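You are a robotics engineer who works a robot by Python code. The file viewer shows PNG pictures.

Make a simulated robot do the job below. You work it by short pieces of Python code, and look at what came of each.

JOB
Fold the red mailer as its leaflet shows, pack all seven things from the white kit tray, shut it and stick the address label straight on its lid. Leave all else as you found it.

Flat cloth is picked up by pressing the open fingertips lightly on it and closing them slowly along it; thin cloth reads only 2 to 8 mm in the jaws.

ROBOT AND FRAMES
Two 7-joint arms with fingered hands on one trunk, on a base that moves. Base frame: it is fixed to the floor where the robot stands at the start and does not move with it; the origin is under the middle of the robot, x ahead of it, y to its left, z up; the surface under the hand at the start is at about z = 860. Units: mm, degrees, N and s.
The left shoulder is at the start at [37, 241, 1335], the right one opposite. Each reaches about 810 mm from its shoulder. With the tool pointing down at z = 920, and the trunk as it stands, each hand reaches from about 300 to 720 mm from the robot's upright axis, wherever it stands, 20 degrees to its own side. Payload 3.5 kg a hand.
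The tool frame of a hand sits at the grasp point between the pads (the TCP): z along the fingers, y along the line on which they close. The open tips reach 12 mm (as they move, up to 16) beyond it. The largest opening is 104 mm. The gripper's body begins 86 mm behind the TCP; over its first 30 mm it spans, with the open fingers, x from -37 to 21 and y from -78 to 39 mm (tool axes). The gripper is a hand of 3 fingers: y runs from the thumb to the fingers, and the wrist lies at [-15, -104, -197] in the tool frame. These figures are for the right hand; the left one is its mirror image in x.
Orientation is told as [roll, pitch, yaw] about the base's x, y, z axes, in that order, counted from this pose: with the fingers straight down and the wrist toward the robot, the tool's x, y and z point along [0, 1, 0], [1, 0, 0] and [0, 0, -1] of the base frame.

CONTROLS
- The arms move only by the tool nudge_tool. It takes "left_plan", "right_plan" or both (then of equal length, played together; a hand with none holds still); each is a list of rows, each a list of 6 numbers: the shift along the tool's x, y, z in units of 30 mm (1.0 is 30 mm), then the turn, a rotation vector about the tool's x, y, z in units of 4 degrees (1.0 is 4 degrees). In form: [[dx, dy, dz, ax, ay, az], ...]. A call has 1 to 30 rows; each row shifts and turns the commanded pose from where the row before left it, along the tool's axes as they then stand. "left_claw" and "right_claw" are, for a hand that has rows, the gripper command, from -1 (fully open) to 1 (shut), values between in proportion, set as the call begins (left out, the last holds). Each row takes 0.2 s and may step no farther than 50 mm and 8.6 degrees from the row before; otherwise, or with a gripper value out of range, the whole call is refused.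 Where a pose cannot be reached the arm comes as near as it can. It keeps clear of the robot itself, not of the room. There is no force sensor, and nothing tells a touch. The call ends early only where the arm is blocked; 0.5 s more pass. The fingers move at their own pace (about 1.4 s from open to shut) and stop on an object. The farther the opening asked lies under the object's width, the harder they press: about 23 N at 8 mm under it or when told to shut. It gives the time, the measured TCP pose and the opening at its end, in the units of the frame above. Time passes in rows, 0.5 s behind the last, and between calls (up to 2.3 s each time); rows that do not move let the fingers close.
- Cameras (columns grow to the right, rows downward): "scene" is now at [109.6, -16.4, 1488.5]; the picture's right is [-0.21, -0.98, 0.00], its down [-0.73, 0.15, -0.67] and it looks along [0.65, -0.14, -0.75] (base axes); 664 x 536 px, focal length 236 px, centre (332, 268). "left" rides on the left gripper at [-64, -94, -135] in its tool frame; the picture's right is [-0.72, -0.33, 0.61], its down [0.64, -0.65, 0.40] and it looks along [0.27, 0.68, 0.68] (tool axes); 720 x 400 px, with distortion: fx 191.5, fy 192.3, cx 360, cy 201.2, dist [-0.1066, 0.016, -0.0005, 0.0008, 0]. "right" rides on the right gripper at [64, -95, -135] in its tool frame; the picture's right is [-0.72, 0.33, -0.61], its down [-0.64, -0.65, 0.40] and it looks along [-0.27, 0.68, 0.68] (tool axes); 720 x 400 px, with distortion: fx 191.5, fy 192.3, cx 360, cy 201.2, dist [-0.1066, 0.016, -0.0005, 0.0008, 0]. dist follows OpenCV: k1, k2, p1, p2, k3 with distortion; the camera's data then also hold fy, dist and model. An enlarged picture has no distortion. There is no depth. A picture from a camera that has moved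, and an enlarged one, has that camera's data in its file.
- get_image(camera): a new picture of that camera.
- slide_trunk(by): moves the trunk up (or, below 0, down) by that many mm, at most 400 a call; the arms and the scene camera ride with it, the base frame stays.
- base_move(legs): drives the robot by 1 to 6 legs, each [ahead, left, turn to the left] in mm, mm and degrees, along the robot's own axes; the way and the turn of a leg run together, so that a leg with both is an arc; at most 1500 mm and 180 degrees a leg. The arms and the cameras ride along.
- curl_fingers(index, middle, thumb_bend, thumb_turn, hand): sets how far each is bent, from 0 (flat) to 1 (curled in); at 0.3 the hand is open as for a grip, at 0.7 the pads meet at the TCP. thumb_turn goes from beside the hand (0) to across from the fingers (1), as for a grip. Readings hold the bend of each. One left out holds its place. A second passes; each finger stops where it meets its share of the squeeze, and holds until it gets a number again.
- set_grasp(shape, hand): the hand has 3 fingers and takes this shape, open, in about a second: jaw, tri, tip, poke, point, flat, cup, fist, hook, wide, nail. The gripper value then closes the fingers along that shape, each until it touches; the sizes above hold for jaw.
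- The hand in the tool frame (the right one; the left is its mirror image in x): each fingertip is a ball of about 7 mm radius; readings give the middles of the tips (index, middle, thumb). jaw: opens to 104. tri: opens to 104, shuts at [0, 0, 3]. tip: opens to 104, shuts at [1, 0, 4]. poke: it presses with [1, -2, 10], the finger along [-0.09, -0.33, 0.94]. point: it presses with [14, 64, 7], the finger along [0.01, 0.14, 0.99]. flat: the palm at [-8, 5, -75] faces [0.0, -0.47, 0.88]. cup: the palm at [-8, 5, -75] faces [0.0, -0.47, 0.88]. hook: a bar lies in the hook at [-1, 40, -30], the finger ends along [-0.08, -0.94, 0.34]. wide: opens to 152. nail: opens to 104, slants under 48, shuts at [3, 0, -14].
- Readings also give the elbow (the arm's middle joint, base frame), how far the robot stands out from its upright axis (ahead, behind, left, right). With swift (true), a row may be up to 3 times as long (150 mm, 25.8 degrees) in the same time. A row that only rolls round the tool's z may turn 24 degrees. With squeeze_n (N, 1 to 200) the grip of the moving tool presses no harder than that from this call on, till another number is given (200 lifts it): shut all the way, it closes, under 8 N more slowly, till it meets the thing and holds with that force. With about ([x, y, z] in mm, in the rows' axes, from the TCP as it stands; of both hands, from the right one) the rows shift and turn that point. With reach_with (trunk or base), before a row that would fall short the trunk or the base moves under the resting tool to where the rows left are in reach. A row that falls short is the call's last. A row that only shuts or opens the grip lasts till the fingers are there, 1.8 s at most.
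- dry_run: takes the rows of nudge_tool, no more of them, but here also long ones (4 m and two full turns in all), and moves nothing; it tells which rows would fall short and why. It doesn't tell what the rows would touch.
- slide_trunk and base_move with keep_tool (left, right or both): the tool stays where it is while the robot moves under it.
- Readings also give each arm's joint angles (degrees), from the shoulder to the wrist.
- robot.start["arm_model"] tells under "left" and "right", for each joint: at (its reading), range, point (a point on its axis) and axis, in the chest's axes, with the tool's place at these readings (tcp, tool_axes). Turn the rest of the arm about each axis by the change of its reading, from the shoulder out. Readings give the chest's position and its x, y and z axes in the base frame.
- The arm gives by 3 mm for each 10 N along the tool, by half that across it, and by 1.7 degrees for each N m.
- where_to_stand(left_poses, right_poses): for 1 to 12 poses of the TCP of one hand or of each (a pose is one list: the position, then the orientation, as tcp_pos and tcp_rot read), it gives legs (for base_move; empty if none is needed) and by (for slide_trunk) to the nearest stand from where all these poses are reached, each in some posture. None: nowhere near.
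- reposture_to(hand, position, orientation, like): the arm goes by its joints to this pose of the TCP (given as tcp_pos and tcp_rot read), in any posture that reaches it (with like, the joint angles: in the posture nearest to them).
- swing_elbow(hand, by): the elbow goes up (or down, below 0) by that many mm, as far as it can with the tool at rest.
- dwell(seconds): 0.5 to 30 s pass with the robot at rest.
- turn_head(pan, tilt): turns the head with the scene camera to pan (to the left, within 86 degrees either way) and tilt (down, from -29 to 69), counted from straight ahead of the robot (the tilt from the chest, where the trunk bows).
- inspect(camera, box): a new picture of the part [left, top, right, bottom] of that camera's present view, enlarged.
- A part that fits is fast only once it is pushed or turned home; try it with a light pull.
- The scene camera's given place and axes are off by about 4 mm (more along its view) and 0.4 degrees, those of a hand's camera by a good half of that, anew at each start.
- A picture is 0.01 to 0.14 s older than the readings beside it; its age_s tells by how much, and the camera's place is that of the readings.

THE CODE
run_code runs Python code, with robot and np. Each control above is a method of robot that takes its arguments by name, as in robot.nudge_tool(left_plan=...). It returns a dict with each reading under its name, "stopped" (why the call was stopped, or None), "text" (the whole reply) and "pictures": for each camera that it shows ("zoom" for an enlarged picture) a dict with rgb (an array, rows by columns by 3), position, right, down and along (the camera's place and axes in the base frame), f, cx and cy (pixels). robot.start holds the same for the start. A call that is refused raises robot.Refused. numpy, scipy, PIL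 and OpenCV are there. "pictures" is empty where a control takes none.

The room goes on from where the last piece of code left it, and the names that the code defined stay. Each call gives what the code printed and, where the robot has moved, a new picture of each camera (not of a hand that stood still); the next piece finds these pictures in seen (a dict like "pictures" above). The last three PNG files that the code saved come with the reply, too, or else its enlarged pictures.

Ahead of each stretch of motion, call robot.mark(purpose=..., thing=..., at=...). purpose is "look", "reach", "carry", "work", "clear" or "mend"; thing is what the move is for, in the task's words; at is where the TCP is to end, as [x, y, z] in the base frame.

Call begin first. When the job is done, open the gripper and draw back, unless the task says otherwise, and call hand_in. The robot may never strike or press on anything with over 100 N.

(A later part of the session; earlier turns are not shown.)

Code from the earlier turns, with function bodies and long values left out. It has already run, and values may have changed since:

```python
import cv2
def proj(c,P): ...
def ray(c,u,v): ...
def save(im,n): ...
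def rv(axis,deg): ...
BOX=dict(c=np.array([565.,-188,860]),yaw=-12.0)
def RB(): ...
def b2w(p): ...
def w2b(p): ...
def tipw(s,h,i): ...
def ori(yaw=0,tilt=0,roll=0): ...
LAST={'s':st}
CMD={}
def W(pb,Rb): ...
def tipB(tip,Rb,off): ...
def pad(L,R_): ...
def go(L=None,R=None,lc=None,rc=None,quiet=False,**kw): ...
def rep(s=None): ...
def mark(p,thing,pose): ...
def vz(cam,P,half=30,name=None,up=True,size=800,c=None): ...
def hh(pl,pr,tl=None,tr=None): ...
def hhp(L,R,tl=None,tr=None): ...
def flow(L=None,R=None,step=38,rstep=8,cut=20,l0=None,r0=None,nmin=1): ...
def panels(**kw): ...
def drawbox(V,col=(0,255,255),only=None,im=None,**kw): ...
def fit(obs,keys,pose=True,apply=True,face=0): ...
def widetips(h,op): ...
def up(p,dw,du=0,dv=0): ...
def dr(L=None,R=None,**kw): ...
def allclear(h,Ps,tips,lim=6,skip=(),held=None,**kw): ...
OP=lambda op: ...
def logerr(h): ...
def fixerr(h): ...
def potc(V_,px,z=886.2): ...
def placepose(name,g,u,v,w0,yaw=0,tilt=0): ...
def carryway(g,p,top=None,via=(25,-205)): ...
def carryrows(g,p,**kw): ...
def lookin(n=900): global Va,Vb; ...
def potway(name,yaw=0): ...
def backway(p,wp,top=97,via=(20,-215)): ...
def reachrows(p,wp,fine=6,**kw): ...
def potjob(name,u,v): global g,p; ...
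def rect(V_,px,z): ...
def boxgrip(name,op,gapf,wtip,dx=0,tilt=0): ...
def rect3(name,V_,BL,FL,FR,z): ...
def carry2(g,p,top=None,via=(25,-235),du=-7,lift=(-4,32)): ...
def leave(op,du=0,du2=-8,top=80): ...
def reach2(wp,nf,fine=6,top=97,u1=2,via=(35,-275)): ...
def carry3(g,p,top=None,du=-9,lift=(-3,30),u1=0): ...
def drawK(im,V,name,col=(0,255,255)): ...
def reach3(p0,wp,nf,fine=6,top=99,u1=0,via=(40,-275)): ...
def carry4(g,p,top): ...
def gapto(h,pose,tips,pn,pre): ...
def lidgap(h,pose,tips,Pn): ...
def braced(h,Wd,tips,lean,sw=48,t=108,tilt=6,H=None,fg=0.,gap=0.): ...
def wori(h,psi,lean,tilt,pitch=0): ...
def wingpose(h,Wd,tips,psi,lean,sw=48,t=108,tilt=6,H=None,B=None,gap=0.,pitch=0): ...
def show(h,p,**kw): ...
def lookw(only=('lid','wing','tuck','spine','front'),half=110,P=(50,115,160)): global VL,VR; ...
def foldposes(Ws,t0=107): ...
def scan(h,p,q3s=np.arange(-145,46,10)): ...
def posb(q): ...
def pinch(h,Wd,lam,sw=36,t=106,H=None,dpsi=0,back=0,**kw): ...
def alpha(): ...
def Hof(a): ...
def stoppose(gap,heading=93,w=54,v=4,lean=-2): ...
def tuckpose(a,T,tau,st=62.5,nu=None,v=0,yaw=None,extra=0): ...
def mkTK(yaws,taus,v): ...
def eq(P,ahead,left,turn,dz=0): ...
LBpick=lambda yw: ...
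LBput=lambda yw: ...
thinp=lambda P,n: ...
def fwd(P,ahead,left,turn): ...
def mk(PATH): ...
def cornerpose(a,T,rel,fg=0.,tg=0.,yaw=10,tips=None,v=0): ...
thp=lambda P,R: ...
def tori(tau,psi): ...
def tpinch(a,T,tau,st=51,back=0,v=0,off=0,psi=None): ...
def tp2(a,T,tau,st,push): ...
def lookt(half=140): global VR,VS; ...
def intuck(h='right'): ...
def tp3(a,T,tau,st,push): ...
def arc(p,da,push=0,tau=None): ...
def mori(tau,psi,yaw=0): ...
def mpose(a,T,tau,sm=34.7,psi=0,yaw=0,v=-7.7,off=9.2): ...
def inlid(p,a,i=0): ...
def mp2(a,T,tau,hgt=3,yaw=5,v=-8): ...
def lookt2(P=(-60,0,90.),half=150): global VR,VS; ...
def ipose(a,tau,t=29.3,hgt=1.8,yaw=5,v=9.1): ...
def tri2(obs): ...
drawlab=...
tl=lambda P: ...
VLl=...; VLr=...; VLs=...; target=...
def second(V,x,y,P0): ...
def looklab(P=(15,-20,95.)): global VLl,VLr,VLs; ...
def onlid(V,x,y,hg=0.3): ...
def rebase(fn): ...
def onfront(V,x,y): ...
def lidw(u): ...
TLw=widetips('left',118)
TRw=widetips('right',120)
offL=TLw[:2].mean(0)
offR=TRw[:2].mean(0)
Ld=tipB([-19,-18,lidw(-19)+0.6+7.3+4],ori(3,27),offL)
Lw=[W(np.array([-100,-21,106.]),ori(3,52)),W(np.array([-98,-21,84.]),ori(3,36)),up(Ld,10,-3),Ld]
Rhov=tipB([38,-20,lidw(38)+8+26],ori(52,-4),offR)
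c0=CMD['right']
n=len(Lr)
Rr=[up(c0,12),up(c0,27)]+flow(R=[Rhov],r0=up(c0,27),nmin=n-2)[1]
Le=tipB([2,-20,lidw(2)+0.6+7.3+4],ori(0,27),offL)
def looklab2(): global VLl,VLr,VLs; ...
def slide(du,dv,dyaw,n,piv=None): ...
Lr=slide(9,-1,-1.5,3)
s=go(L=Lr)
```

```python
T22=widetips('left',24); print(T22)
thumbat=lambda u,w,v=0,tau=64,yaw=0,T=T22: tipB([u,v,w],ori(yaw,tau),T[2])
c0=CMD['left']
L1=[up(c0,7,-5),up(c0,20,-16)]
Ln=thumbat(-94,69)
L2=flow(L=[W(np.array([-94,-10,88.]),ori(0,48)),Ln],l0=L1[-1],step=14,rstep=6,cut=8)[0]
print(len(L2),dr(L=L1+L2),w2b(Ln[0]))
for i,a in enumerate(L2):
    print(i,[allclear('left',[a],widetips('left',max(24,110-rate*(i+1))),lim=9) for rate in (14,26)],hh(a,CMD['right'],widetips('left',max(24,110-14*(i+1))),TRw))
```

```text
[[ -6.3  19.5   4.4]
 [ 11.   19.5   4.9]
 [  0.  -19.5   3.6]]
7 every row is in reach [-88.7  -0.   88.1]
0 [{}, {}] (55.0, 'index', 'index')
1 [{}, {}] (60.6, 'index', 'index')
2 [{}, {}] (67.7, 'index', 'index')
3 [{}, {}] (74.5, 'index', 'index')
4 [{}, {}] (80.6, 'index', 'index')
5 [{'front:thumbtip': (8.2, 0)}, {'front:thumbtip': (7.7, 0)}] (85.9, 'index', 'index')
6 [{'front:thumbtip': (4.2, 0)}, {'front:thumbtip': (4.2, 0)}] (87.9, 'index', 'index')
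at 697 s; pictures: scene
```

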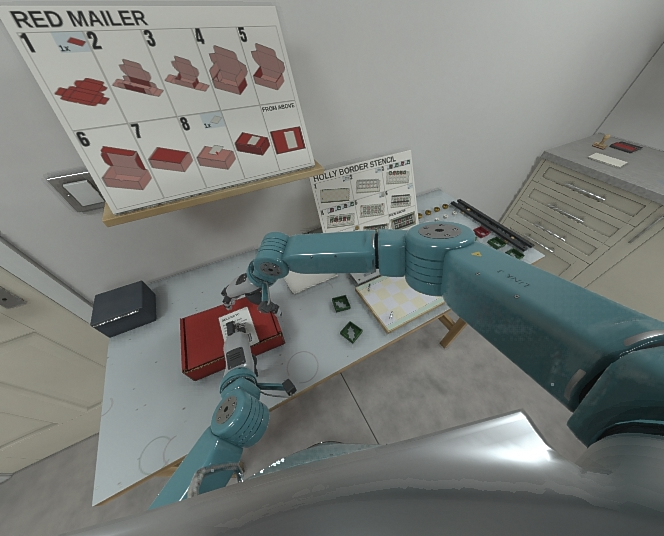

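```python
mark('mend','address label',Ln)
s=go(L=L1,quiet=True)
s=go(L=L2,lc=OP(24),squeeze_n=8)
def looknotch():
    global VLl,VLs,VLr
    VLl=vz('left',b2w(np.array([-70,-5,76.])),45,size=900); VLs=vz('scene',b2w(np.array([-10,-20,70.])),110,size=900); VLr=vz('right',b2w(np.array([-30,-15,70.])),110,size=1200)
    save(np.hstack([VLl['rgb'],drawlab(VLs,target(),im=drawbox(VLs,only=('lid',)))]),'a.png'); save(drawlab(VLr,target(),im=drawbox(VLr,only=('lid',))),'b.png')
looknotch()
```

```text
t 699.6 stopped None
L B [-89.6  -0.7  87. ] rpy [  0.  -64.2  -0.1] err [-1.  -0.7 -1.1] [-0.  -0.2 -0.1] w 24.5 wide [0.62, 0.61, 0.6, 1.0] q [-11  20 -50  97  73  70 -67]
   tips [[-5.6, 18.6, 3.7], [11.0, 18.1, 5.1], [-1.5, -22.5, 2.5]] B [[-78.2, -6.3, 102.1], [-77.2, 10.3, 101.1], [-97.2, -2.2, 65.7]]
R B [ -5.8 -70.8 108.1] rpy [-0.2  3.8 52.1] err [-0.5  0.9 -0.1] [ 0.  -0.3  0.1] w 119.5 wide [0.26, 0.26, 0.03, 0.98] q [ 73   4 -94  72  68 -46   7]
   tips [[6.3, 65.6, -2.4], [-10.5, 66.8, 0.3], [-1.1, -67.9, -2.3]] B [[29.5, -15.1, 106.1], [43.4, -24.7, 103.4], [-46.5, -124.8, 114.9]]
at 700 s; pictures: scene, left, a.png, b.png
```

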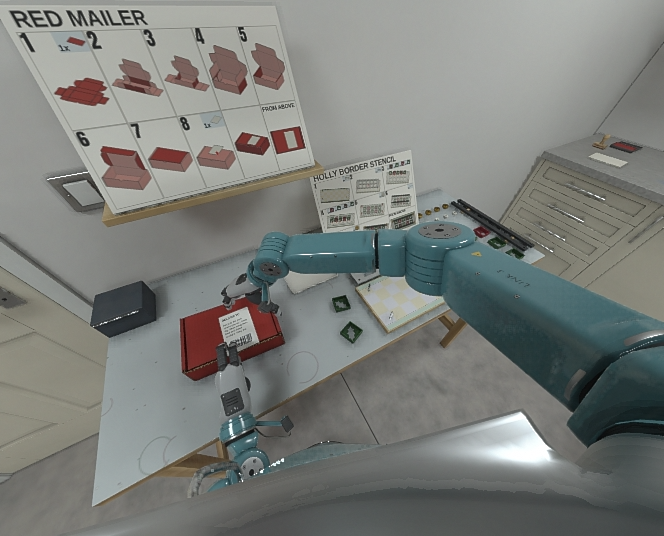

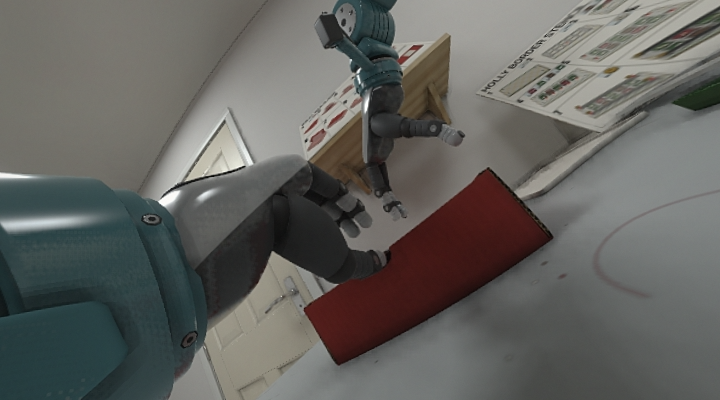

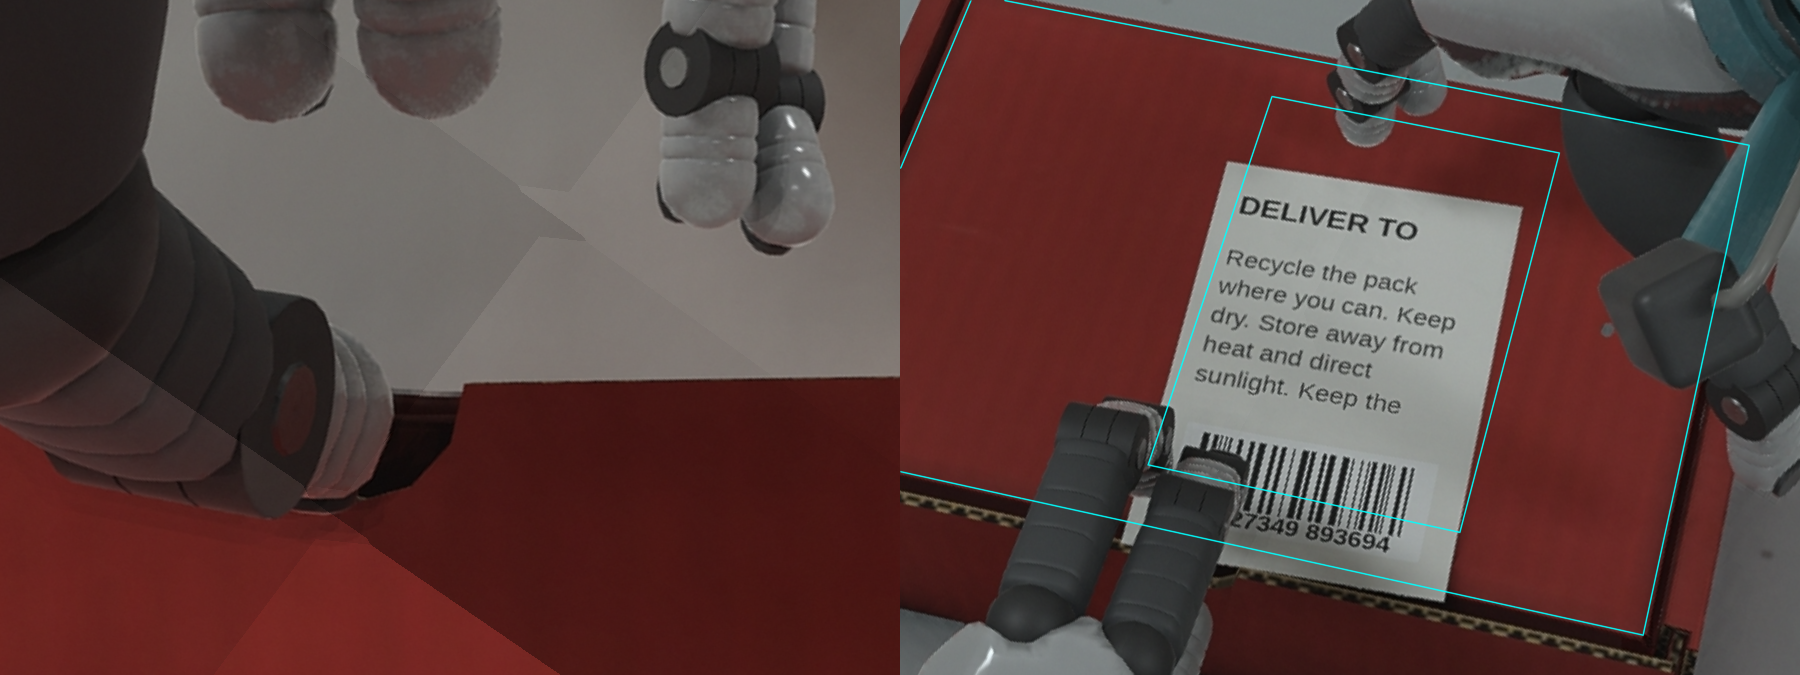

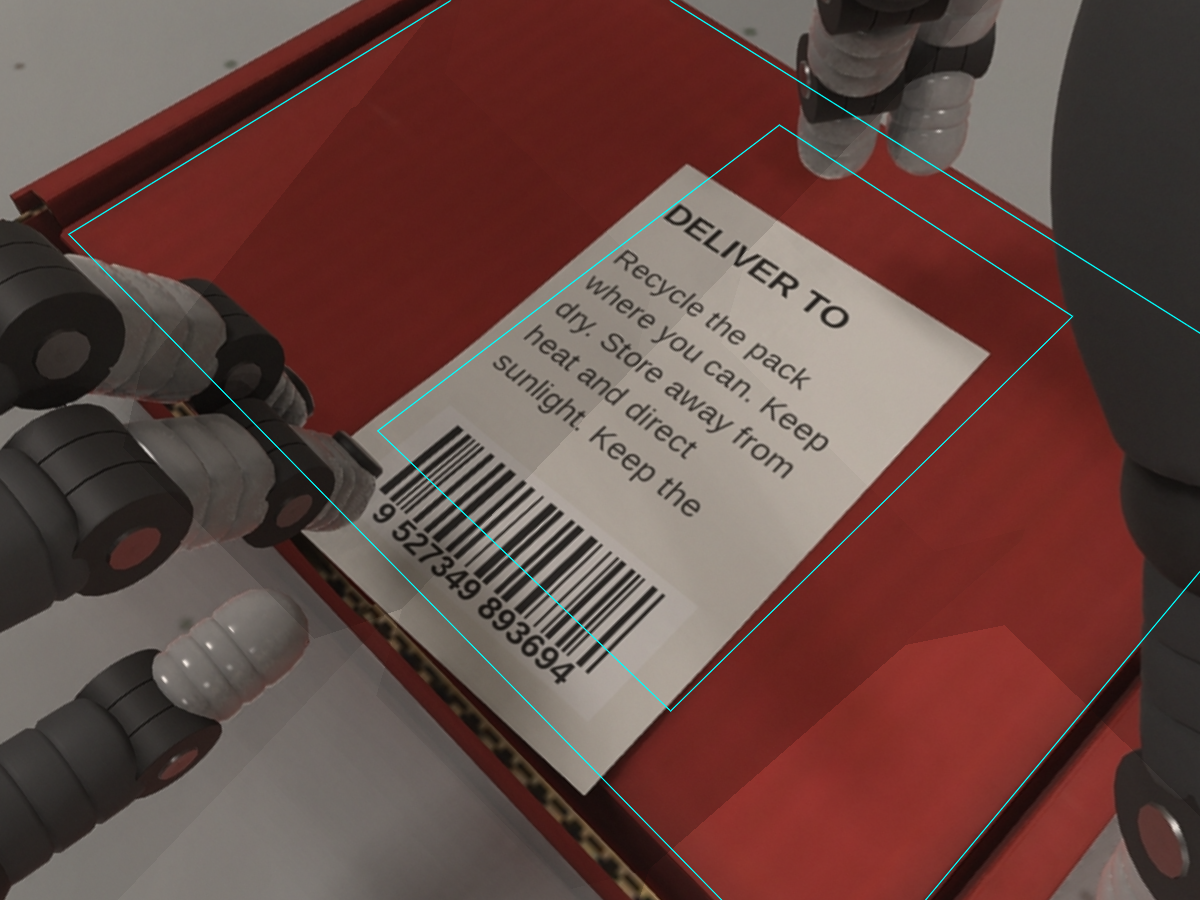

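```python
tp=tipw(LAST['s'],'left',2); print(w2b(tp),proj(VLl,tp[None]),proj(VLr,tp[None]))
P,r=tri2([(VLl,335,408),(VLr,266,632)]); print(w2b(P),r, 'mm/px',np.linalg.norm(P-VLl['position'])/VLl['f'],np.linalg.norm(P-VLr['position'])/VLr['f'])
def onu(V,x,y,u):
    oo,dd=ray(V,x,y); ob=w2b(oo); db=RB().T@dd; return ob+db*(u-ob[0])/db[0]
print('label edge',onu(VLl,430,392,-78.8),'notch corner',onu(VLl,464,384,-81.2),'notch bottom',onu(VLl,365,497,-80.4),'cam',w2b(VLl['position']))
V=vz('left',P,22,size=900); V2=vz('right',P+RB()@np.array([8,0,0]),28,size=900)
def dots(V,Ps,im=None):
    im=V['rgb'].copy() if im is None else im
    for p in Ps:
        uv=proj(V,p[None])[0]; cv2.circle(im,(int(uv[0]),int(uv[1])),4,(0,255,255),-1); cv2.circle(im,(int(uv[0]),int(uv[1])),int(7.3*V['f']/np.linalg.norm(p-V['position'])),(0,255,255),1)
    return im
save(np.hstack([dots(V,[tp]),dots(V2,[tp])]),'a.png')
```

```text
[-97.2  -2.2  65.7] [[321.5 437.3]] [[262.1 651.8]]
[-94.7  -1.8  68.5] [0.6, 0.6] mm/px 0.08819076132835338 0.17650113761565273
label edge [-78.8  -5.9  70.2] notch corner [-81.2 -10.   70.8] notch bottom [-80.4   0.1  60.2] cam [-250.5  -63.9   63.1]
at 700 s; pictures: a.png
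```

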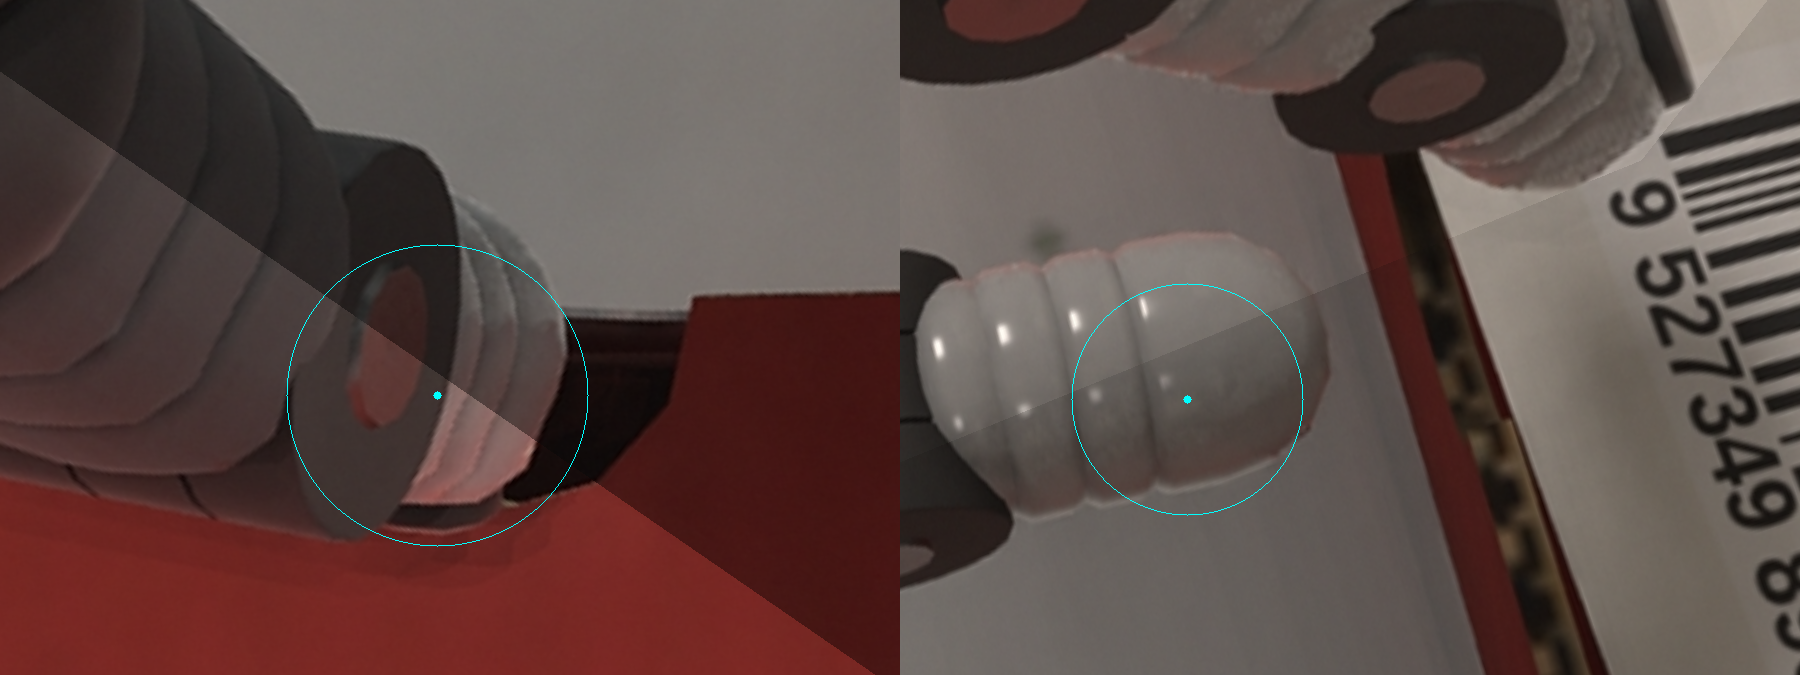

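```python
c0=CMD['left']
Lr=[up(c0,dw,du,0.7) for du,dw in ((6,.8),(10.5,1.2),(12,5),(14,10),(17,15))]
mark('mend','address label',Lr[-1]); s=go(L=Lr); looknotch()
```

```text
t 701.4 stopped None
L B [-71.9  -0.6 103.4] rpy [  0.2 -64.1  -0.1] err [-0.3 -1.3  0.3] [ 0.1 -0.1  0.1] w 23.6 wide [0.61, 0.61, 0.61, 1.0] q [-10  20 -48 100  75  67 -70]
   tips [[-5.9, 18.7, 4.2], [11.0, 19.2, 3.7], [0.3, -20.3, 3.4]] B [[-60.0, -6.5, 118.4], [-60.2, 10.4, 119.1], [-77.7, -0.3, 83.7]]
R B [ -5.7 -70.8 108. ] rpy [-0.2  3.8 52.1] err [-0.4  0.9 -0.2] [ 0.  -0.3  0.1] w 119.5 wide [0.26, 0.26, 0.03, 0.98] q [ 73   4 -94  72  69 -46   7]
   tips [[6.3, 65.6, -2.4], [-10.5, 66.8, 0.3], [-1.1, -67.9, -2.3]] B [[29.6, -15.1, 106.0], [43.5, -24.7, 103.3], [-46.4, -124.8, 114.8]]
at 701 s; pictures: scene, left, a.png, b.png
```

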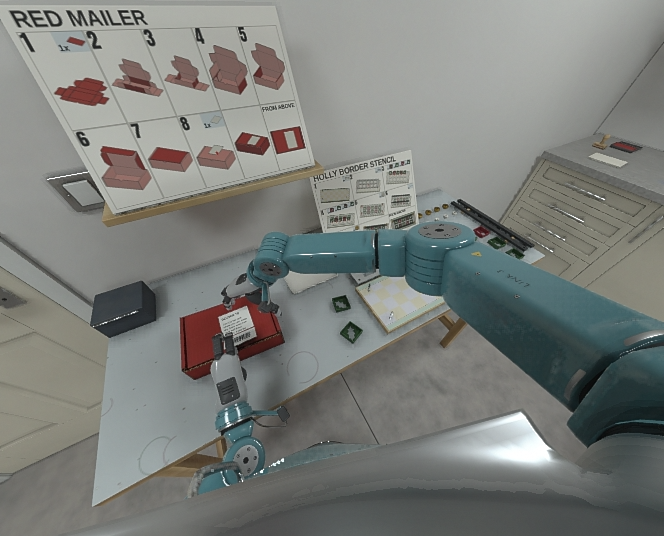

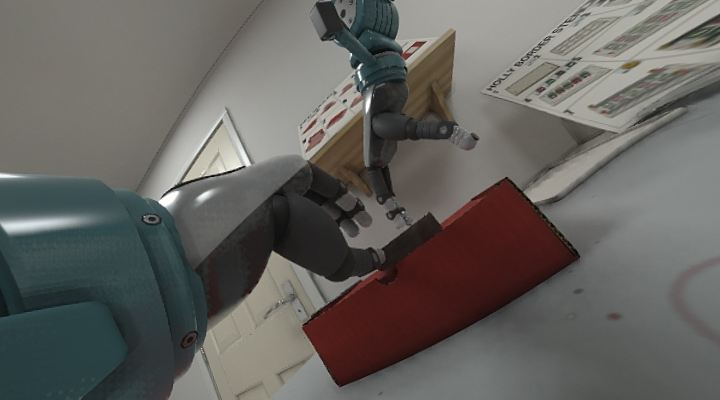

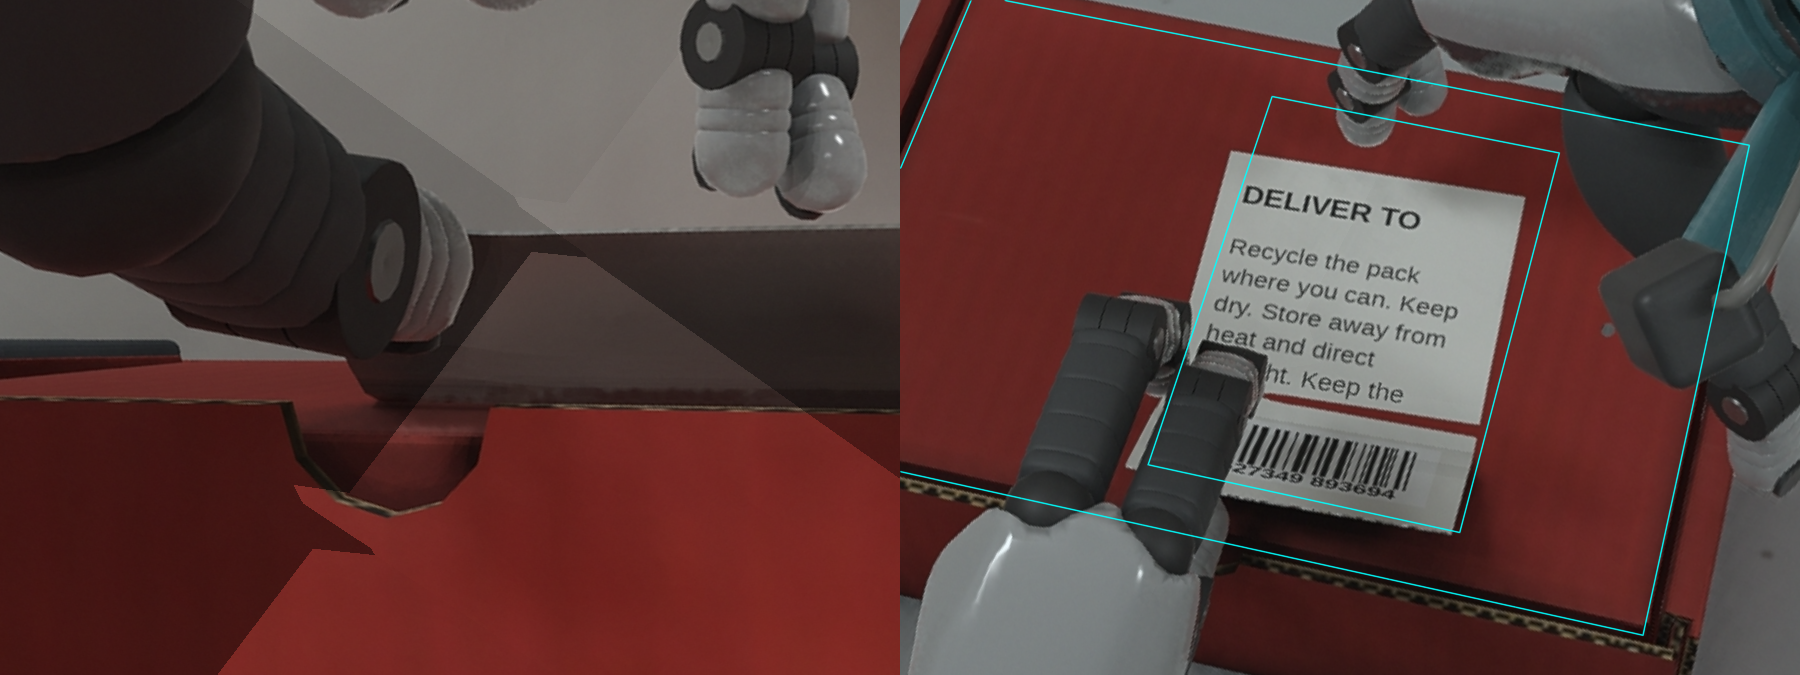

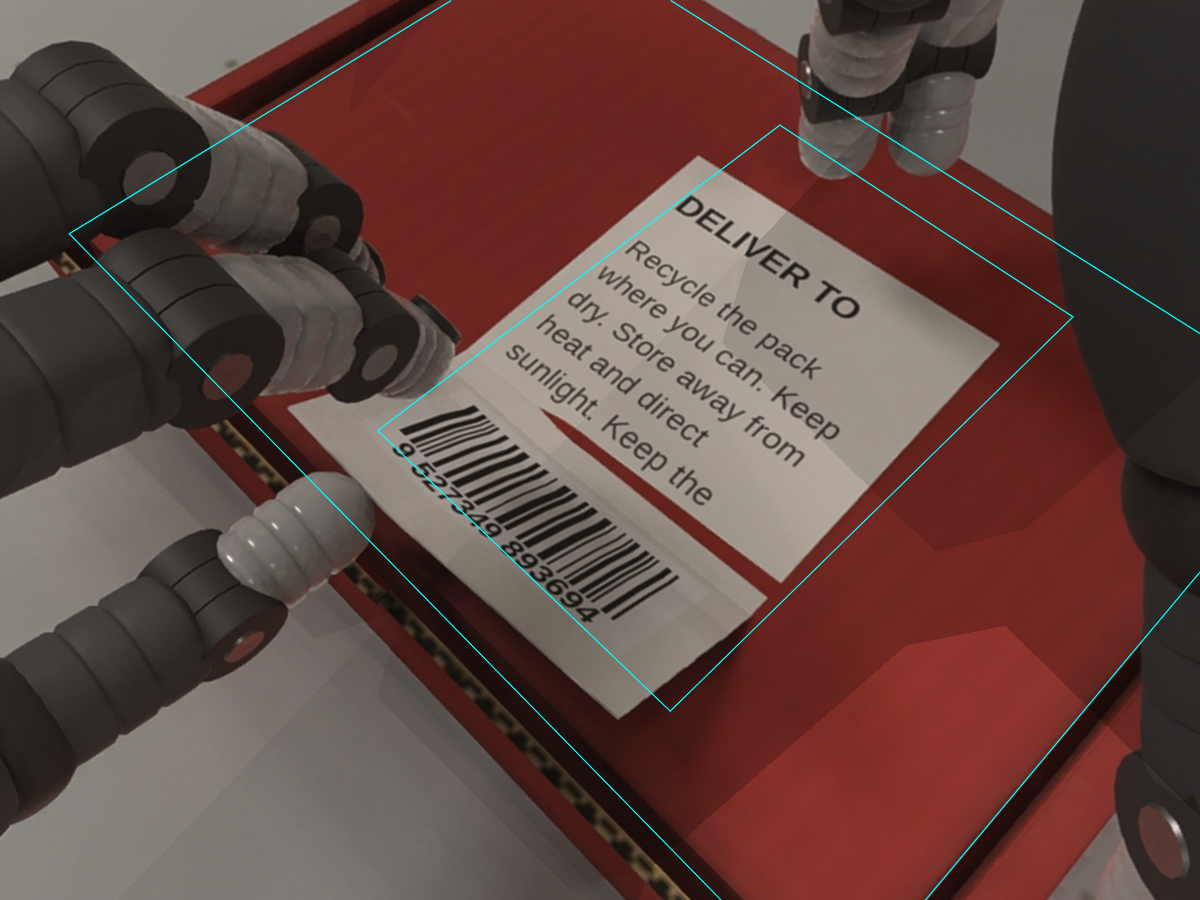

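```python
VS=vz('scene',b2w(np.array([-15,0,60.])),160,size=1400); save(drawbox(VS,only=('lid','outer','front')),'a.png')
for n_,o_ in dict(FR=[(VLs,553,533),(VLr,618,719)],FL=[(VLs,226,467),(VLr,287,406)],HR=[(VLs,579,431),(VLr,775,590)],BR=[(VLs,626,197),(VLr,999,345)],BL=[(VLs,331,151),(VLr,698,155)]).items():
    P,r=tri2(o_); print(n_,w2b(P).round(1),r)
```

```text
FR [-68.6 -58.5  89.2] [0.3, 0.3]
FL [-70.8  17.4  91.1] [0.3, 0.3]
HR [-28.7 -56.4  70.4] [0.3, 0.3]
BR [ 38.5 -53.1  75.1] [0.3, 0.3]
BL [36.3 23.  73.1] [0.0, 0.0]
at 701 s; pictures: a.png
```

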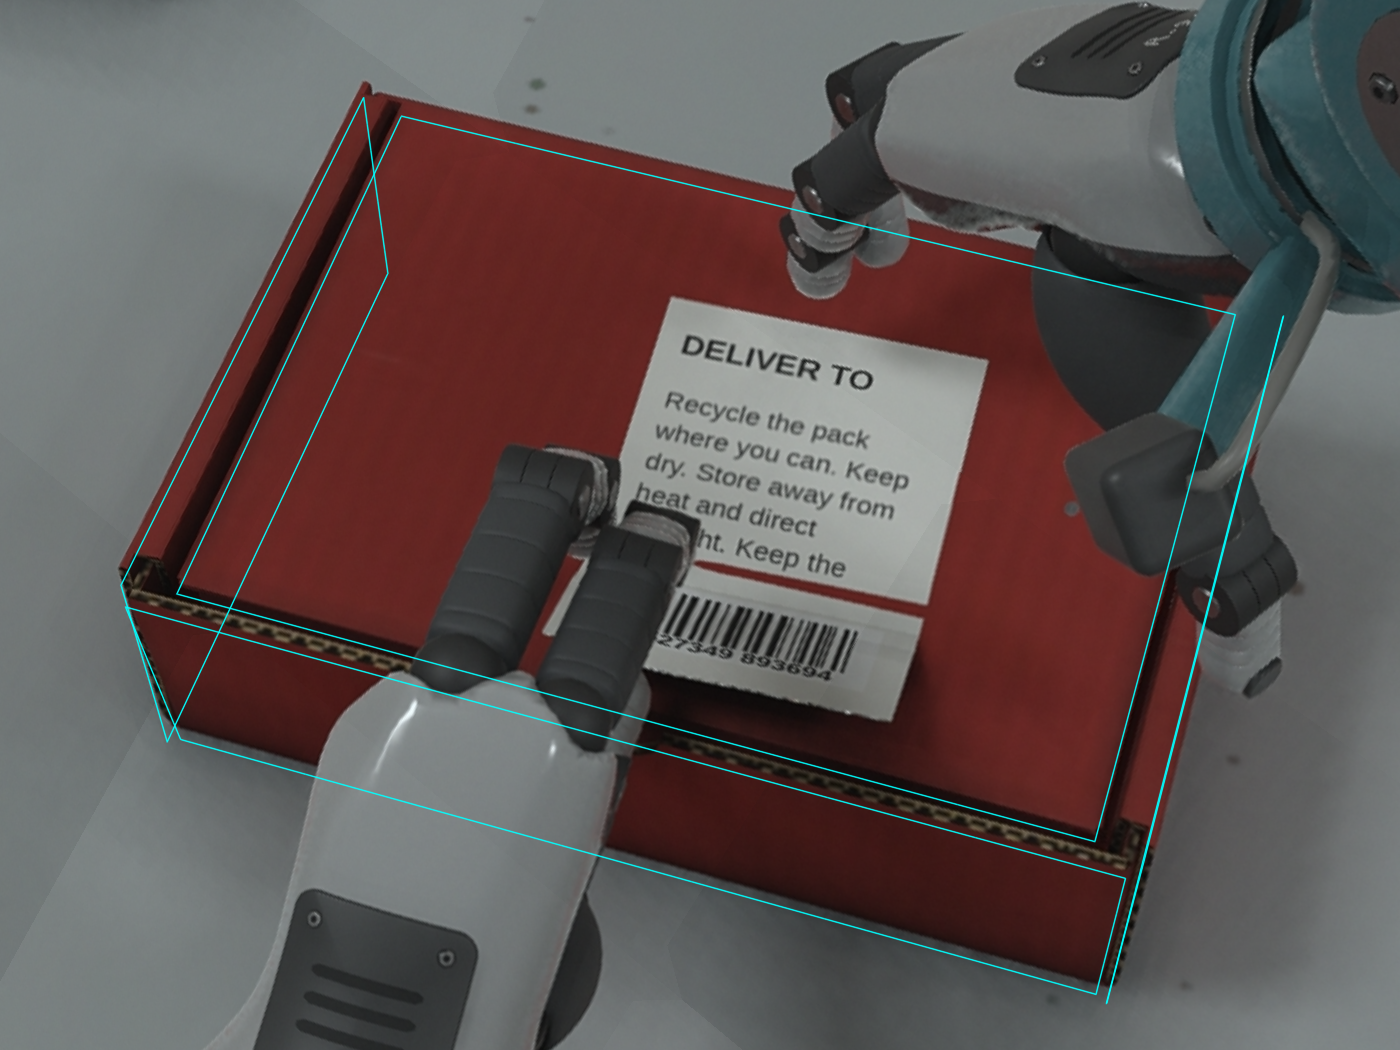

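```python
oldB=dict(BOX)
obs=[(VS,'outerL',(69.5,75.3),(366,84)),(VS,'outerL',(69.5,-75.3),(124,569)),(VS,'outerR',(69.5,-75.3),(1149,848)),(VS,'lid',(144,104.6),(179,579)),(VS,'lid',(144,-104.6),(1096,826)),(VS,'front',(68.7,112.7),(130,592)),(VS,'front',(68.7,-112.7),(1123,860))]
fit(obs,['H','F']); print(alpha())
print('far corners',onlid(VS,671,297).round(1),onlid(VS,989,360).round(1),onlid(VLr,698,155).round(1),onlid(VLr,999,345).round(1))
tp=w2b(tipw(LAST['s'],'left',2)); print('thumb',tp, w2b(tri2([(VLs,553,533),(VLr,618,719)])[0]))
T24=widetips('left',24); T0=widetips('left',0)
# readings sit about (-1.5,0,-1.5) from the ball's middle as the cameras see it
Lw=[thumbat(tp[0]+6,tp[2]+1.5,-4,58,1),thumbat(tp[0]+12,tp[2]+2,-12,52,2),thumbat(tp[0]+16,tp[2]+2,-19,48,3)]
Lr=flow(L=Lw,step=7,rstep=4,cut=3)[0]
Lcl=tipB(w2b(Lw[-1][0]+Lw[-1][1]@T24[2]),ori(3,48),T0[2])
for u,yw in ((10,70),(22,68),(30,65)):
    Rs=W(np.array([u,-19,lidw(u)+5.5]),ori(yw,0))
    print(u,yw,[w2b(Rs[0]+Rs[1]@t).round() for t in TRw],dr(R=flow(R=[up(Rs,25),Rs,up(Rs,-3)])[1])[:60],hh(Lr[-1],Rs,T24,TRw),[hh(up(Lcl,dw,du),Rs,T0,TRw) for du,dw in ((0,0),(12,25),(25,50),(30,65))])
print(allclear('left',Lr,T24,lim=9),dr(L=Lr),w2b(Lcl[0]))
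```

```text
shift [ 3.7  0.6 -0.1] {'H': 90.8, 'F': 85.2} res [0.4 0.3 1.1 0.3 0.2 0.2 0.7]
-1.6042653262359465
far corners [34.  23.  71.2] [ 38.2 -53.3  71.3] [34.2 23.7 71.2] [ 37.8 -52.6  71.3]
thumb [-81.4  -1.   83.7] [-72.3 -59.2  89.2]
10 70 [array([27., 47., 77.]), array([43., 41., 77.]), array([-13., -82.,  78.])] every row is in reach (27.5, 'index', 'thumb') [(41.5, 'index', 'thumb'), (26.8, 'index', 'thumb'), (10.2, 'index', 'palm'), (0.7, 'index', 'palm')]
22 68 [array([41., 46., 78.]), array([57., 39., 77.]), array([ -3., -82.,  79.])] every row is in reach (34.6, 'index', 'thumb') [(48.8, 'index', 'thumb'), (34.4, 'index', 'thumb'), (19.9, 'index', 'thumb'), (10.0, 'index', 'palm')]
30 65 [array([53., 45., 78.]), array([68., 38., 78.]), array([  1., -80.,  79.])] every row is in reach (38.7, 'index', 'thumb') [(50.6, 'index', 'cam'), (31.6, 'index', 'cam'), (20.5, 'index', 'cam'), (15.9, 'index', 'palm')]
{'front:thumbtip': (5.9, 0), 'lid:thumbtip': (8.9, 2)} every row is in reach [-62.7 -18.9  93.2]
at 701 s; pictures: scene
```

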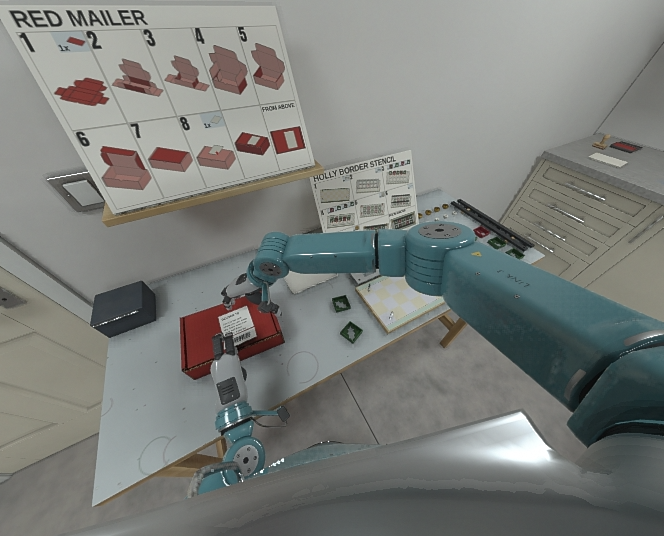

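```python
Rs=W(np.array([22,-19,lidw(22)+4.6]),ori(68,1.2))
Rr=flow(R=[up(Rs,24,-3,-6),up(Rs,8)],step=22,cut=6)[1]+[up(Rs,3),Rs]
Lr2=[CMD['left']]*(len(Rr)-1)+Lr
print(len(Rr),len(Lr2),hhp(Lr2,Rr,T24,TRw),dr(L=Lr2,R=pad(Lr2,Rr)[1]))
mark('mend','address label',Lr[-1]); s=go(L=Lr2,R=Rr,squeeze_n=200)
def lookp():
    global VLl,VLs,VLr
    VLl=vz('left',b2w(np.array([-50,-20,90.])),60,size=900); VLs=vz('scene',b2w(np.array([-15,-20,80.])),110,size=900); VLr=vz('right',b2w(np.array([-25,-20,80.])),110,size=1200)
    save(np.hstack([VLl['rgb'],drawlab(VLs,target(),im=drawbox(VLs,only=('lid',)))]),'a.png'); save(drawlab(VLr,target(),im=drawbox(VLr,only=('lid',))),'b.png')
lookp()
```

```text
6 10 (34.6, 'index', 'thumb', 9) every row is in reach
t 703.9 stopped None
L B [-55.4 -18.9 102.6] rpy [ -0.2 -48.3   2.8] err [-0.3 -0.5  0.1] [-0.1 -0.3 -0.3] w 23.6 wide [0.61, 0.61, 0.61, 1.0] q [-10  14 -42 109  98  60 -94]
   tips [[-5.9, 18.7, 4.2], [11.0, 19.2, 3.7], [0.3, -20.3, 3.4]] B [[-39.6, -24.1, 113.8], [-40.4, -7.2, 114.4], [-66.4, -19.2, 85.2]]
R B [ 22.1 -16.9  76.4] rpy [ 0.  -1.9 67.9] err [0.1 2.1 1.2] [ 0.6 -0.3 -0.1] w 121.5 wide [0.26, 0.26, 0.02, 0.99] q [ 66 -14 -84  35  90 -44 -44]
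   tips [[6.3, 65.6, -2.4], [-11.4, 67.1, -1.0], [-0.6, -66.9, -3.8]] B [[40.9, 46.1, 81.0], [57.8, 40.9, 79.6], [-2.5, -79.2, 78.0]]
at 704 s; pictures: scene, right, left, a.png, b.png
```

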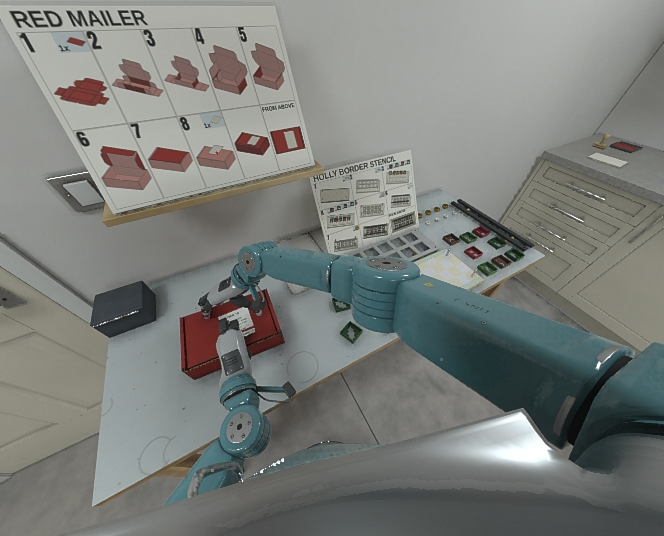

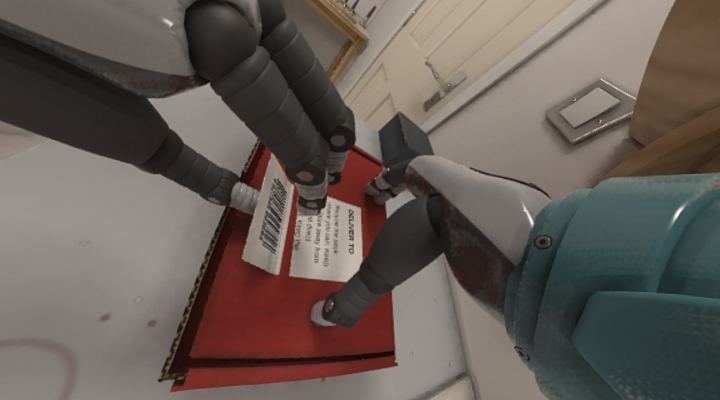

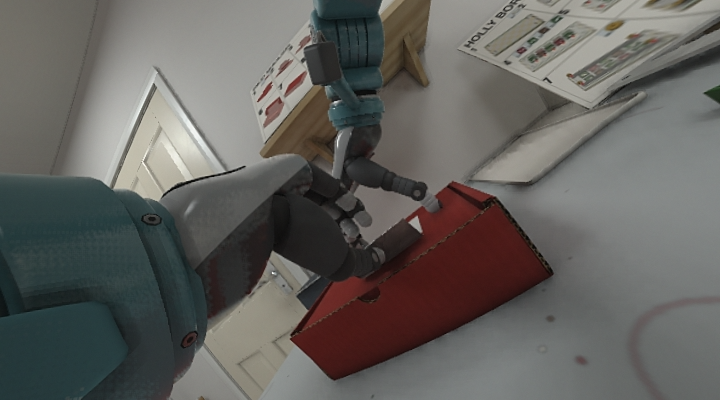

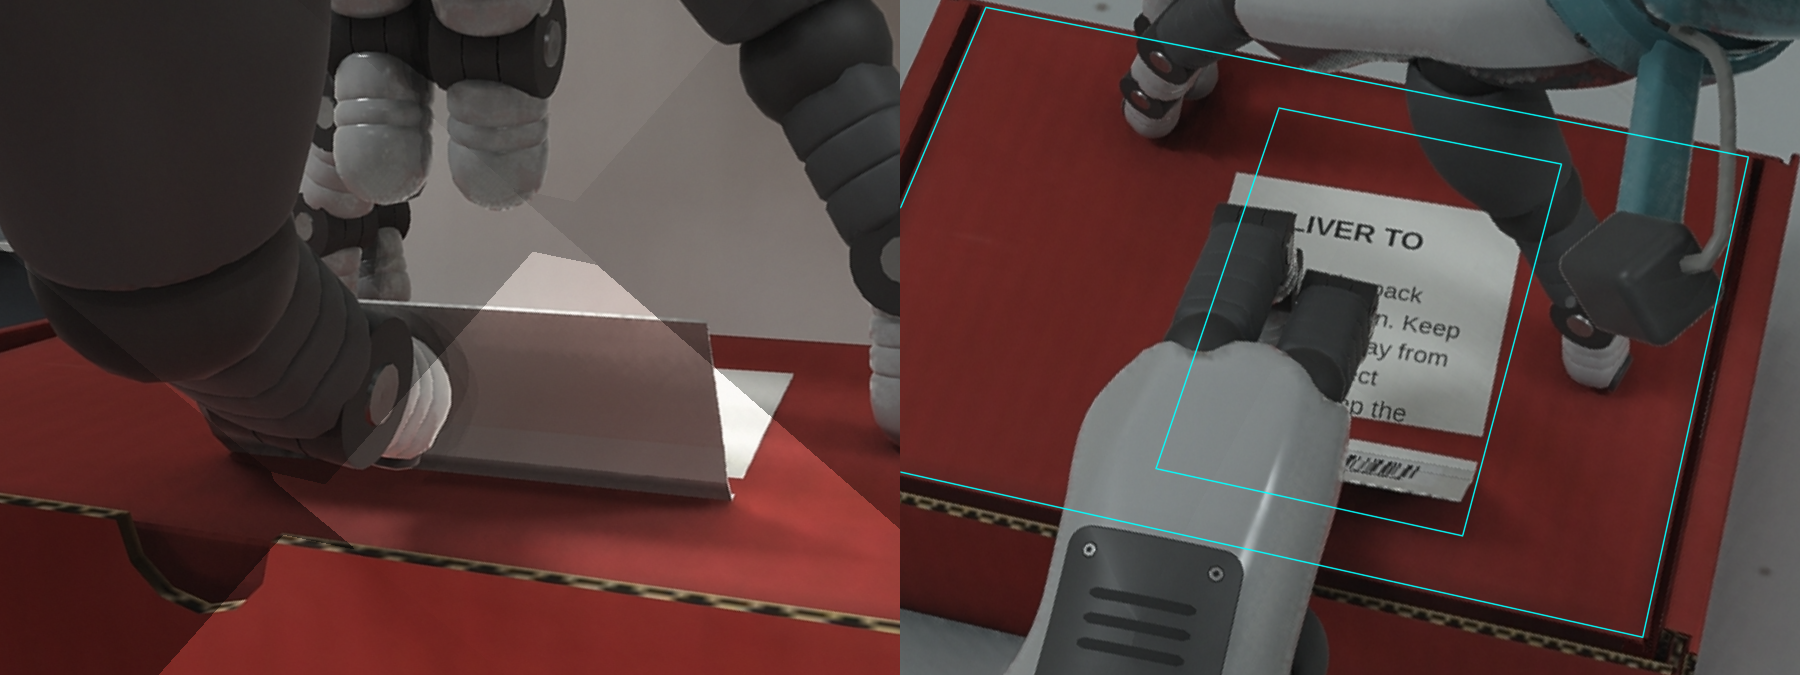

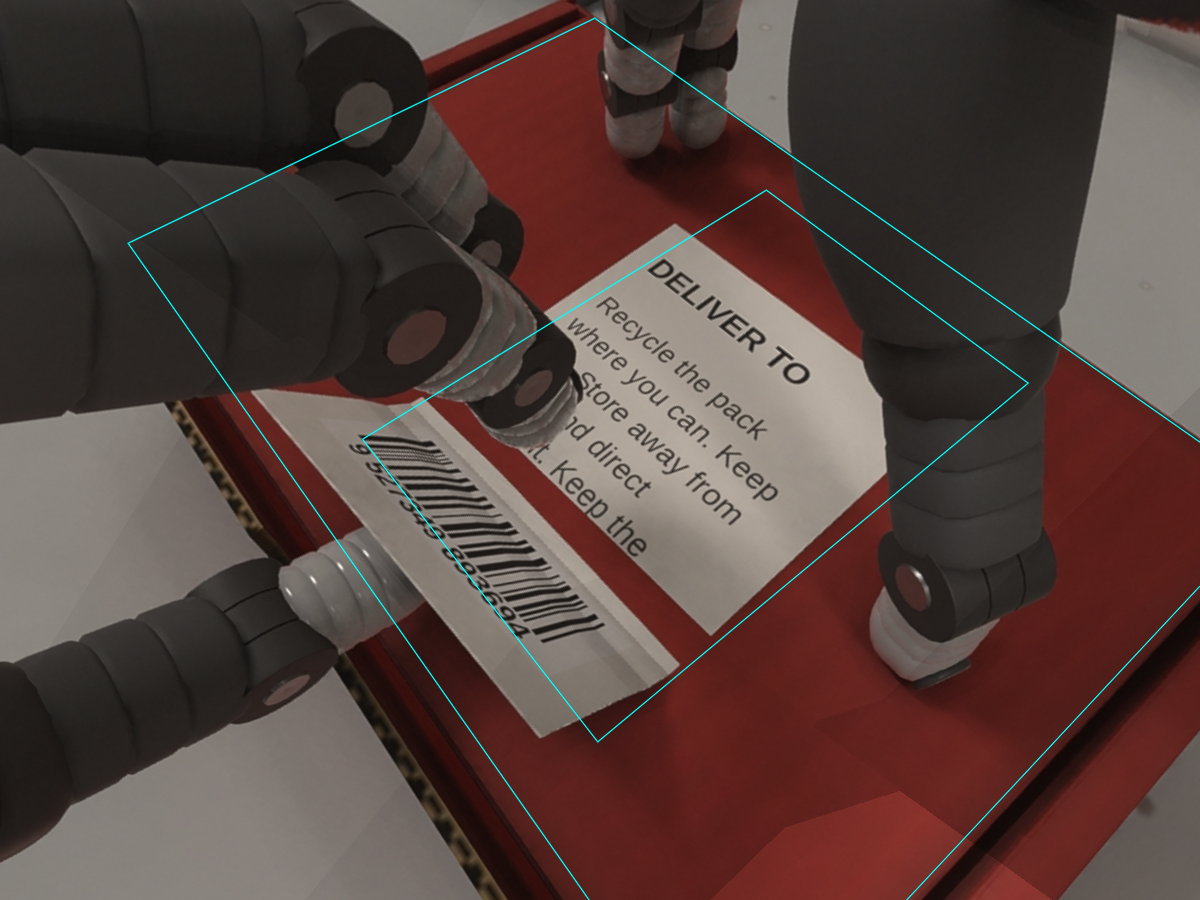

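```python
c0=CMD['left']; mv=lambda dy,dz:(c0[0]+c0[1]@np.array([0,dy,dz]),c0[1])
Lr=[mv(-4,1),mv(-8,2),mv(-9.5,2.5),mv(-9.5,2.5)]
print(allclear('left',Lr[-1:],T0,lim=12))
mark('mend','address label',Lr[-1]); s=go(L=Lr,lc=1,squeeze_n=8); lookp()
```

```text
{'front:thumbtip': (11.2, 0), 'lid:thumbtip': (9.4, 0)}
t 705.2 stopped None
L B [-60.6 -20.4  93.2] rpy [ -0.2 -48.4   2.8] err [-1.1 -1.7 -0.6] [-0.1 -0.4 -0.3] w 0.1 wide [0.69, 0.71, 0.7, 1.0] q [-10  14 -43 108  96  60 -92]
   tips [[-6.2, 3.7, 3.5], [11.0, 5.0, 3.0], [0.1, -8.6, 3.5]] B [[-55.3, -26.4, 93.7], [-55.6, -9.2, 94.9], [-63.7, -20.5, 84.4]]
R B [ 22.  -17.1  76.3] rpy [ 0.  -1.8 67.9] err [0.  1.9 1.1] [ 0.6 -0.2 -0.1] w 121.6 wide [0.26, 0.26, 0.01, 0.98] q [ 66 -14 -84  35  90 -44 -44]
   tips [[6.3, 65.6, -2.4], [-11.4, 67.1, -1.0], [-0.6, -66.9, -3.8]] B [[40.8, 46.0, 80.8], [57.8, 40.8, 79.4], [-2.6, -79.4, 78.0]]
at 705 s; pictures: scene, left, a.png, b.png
```

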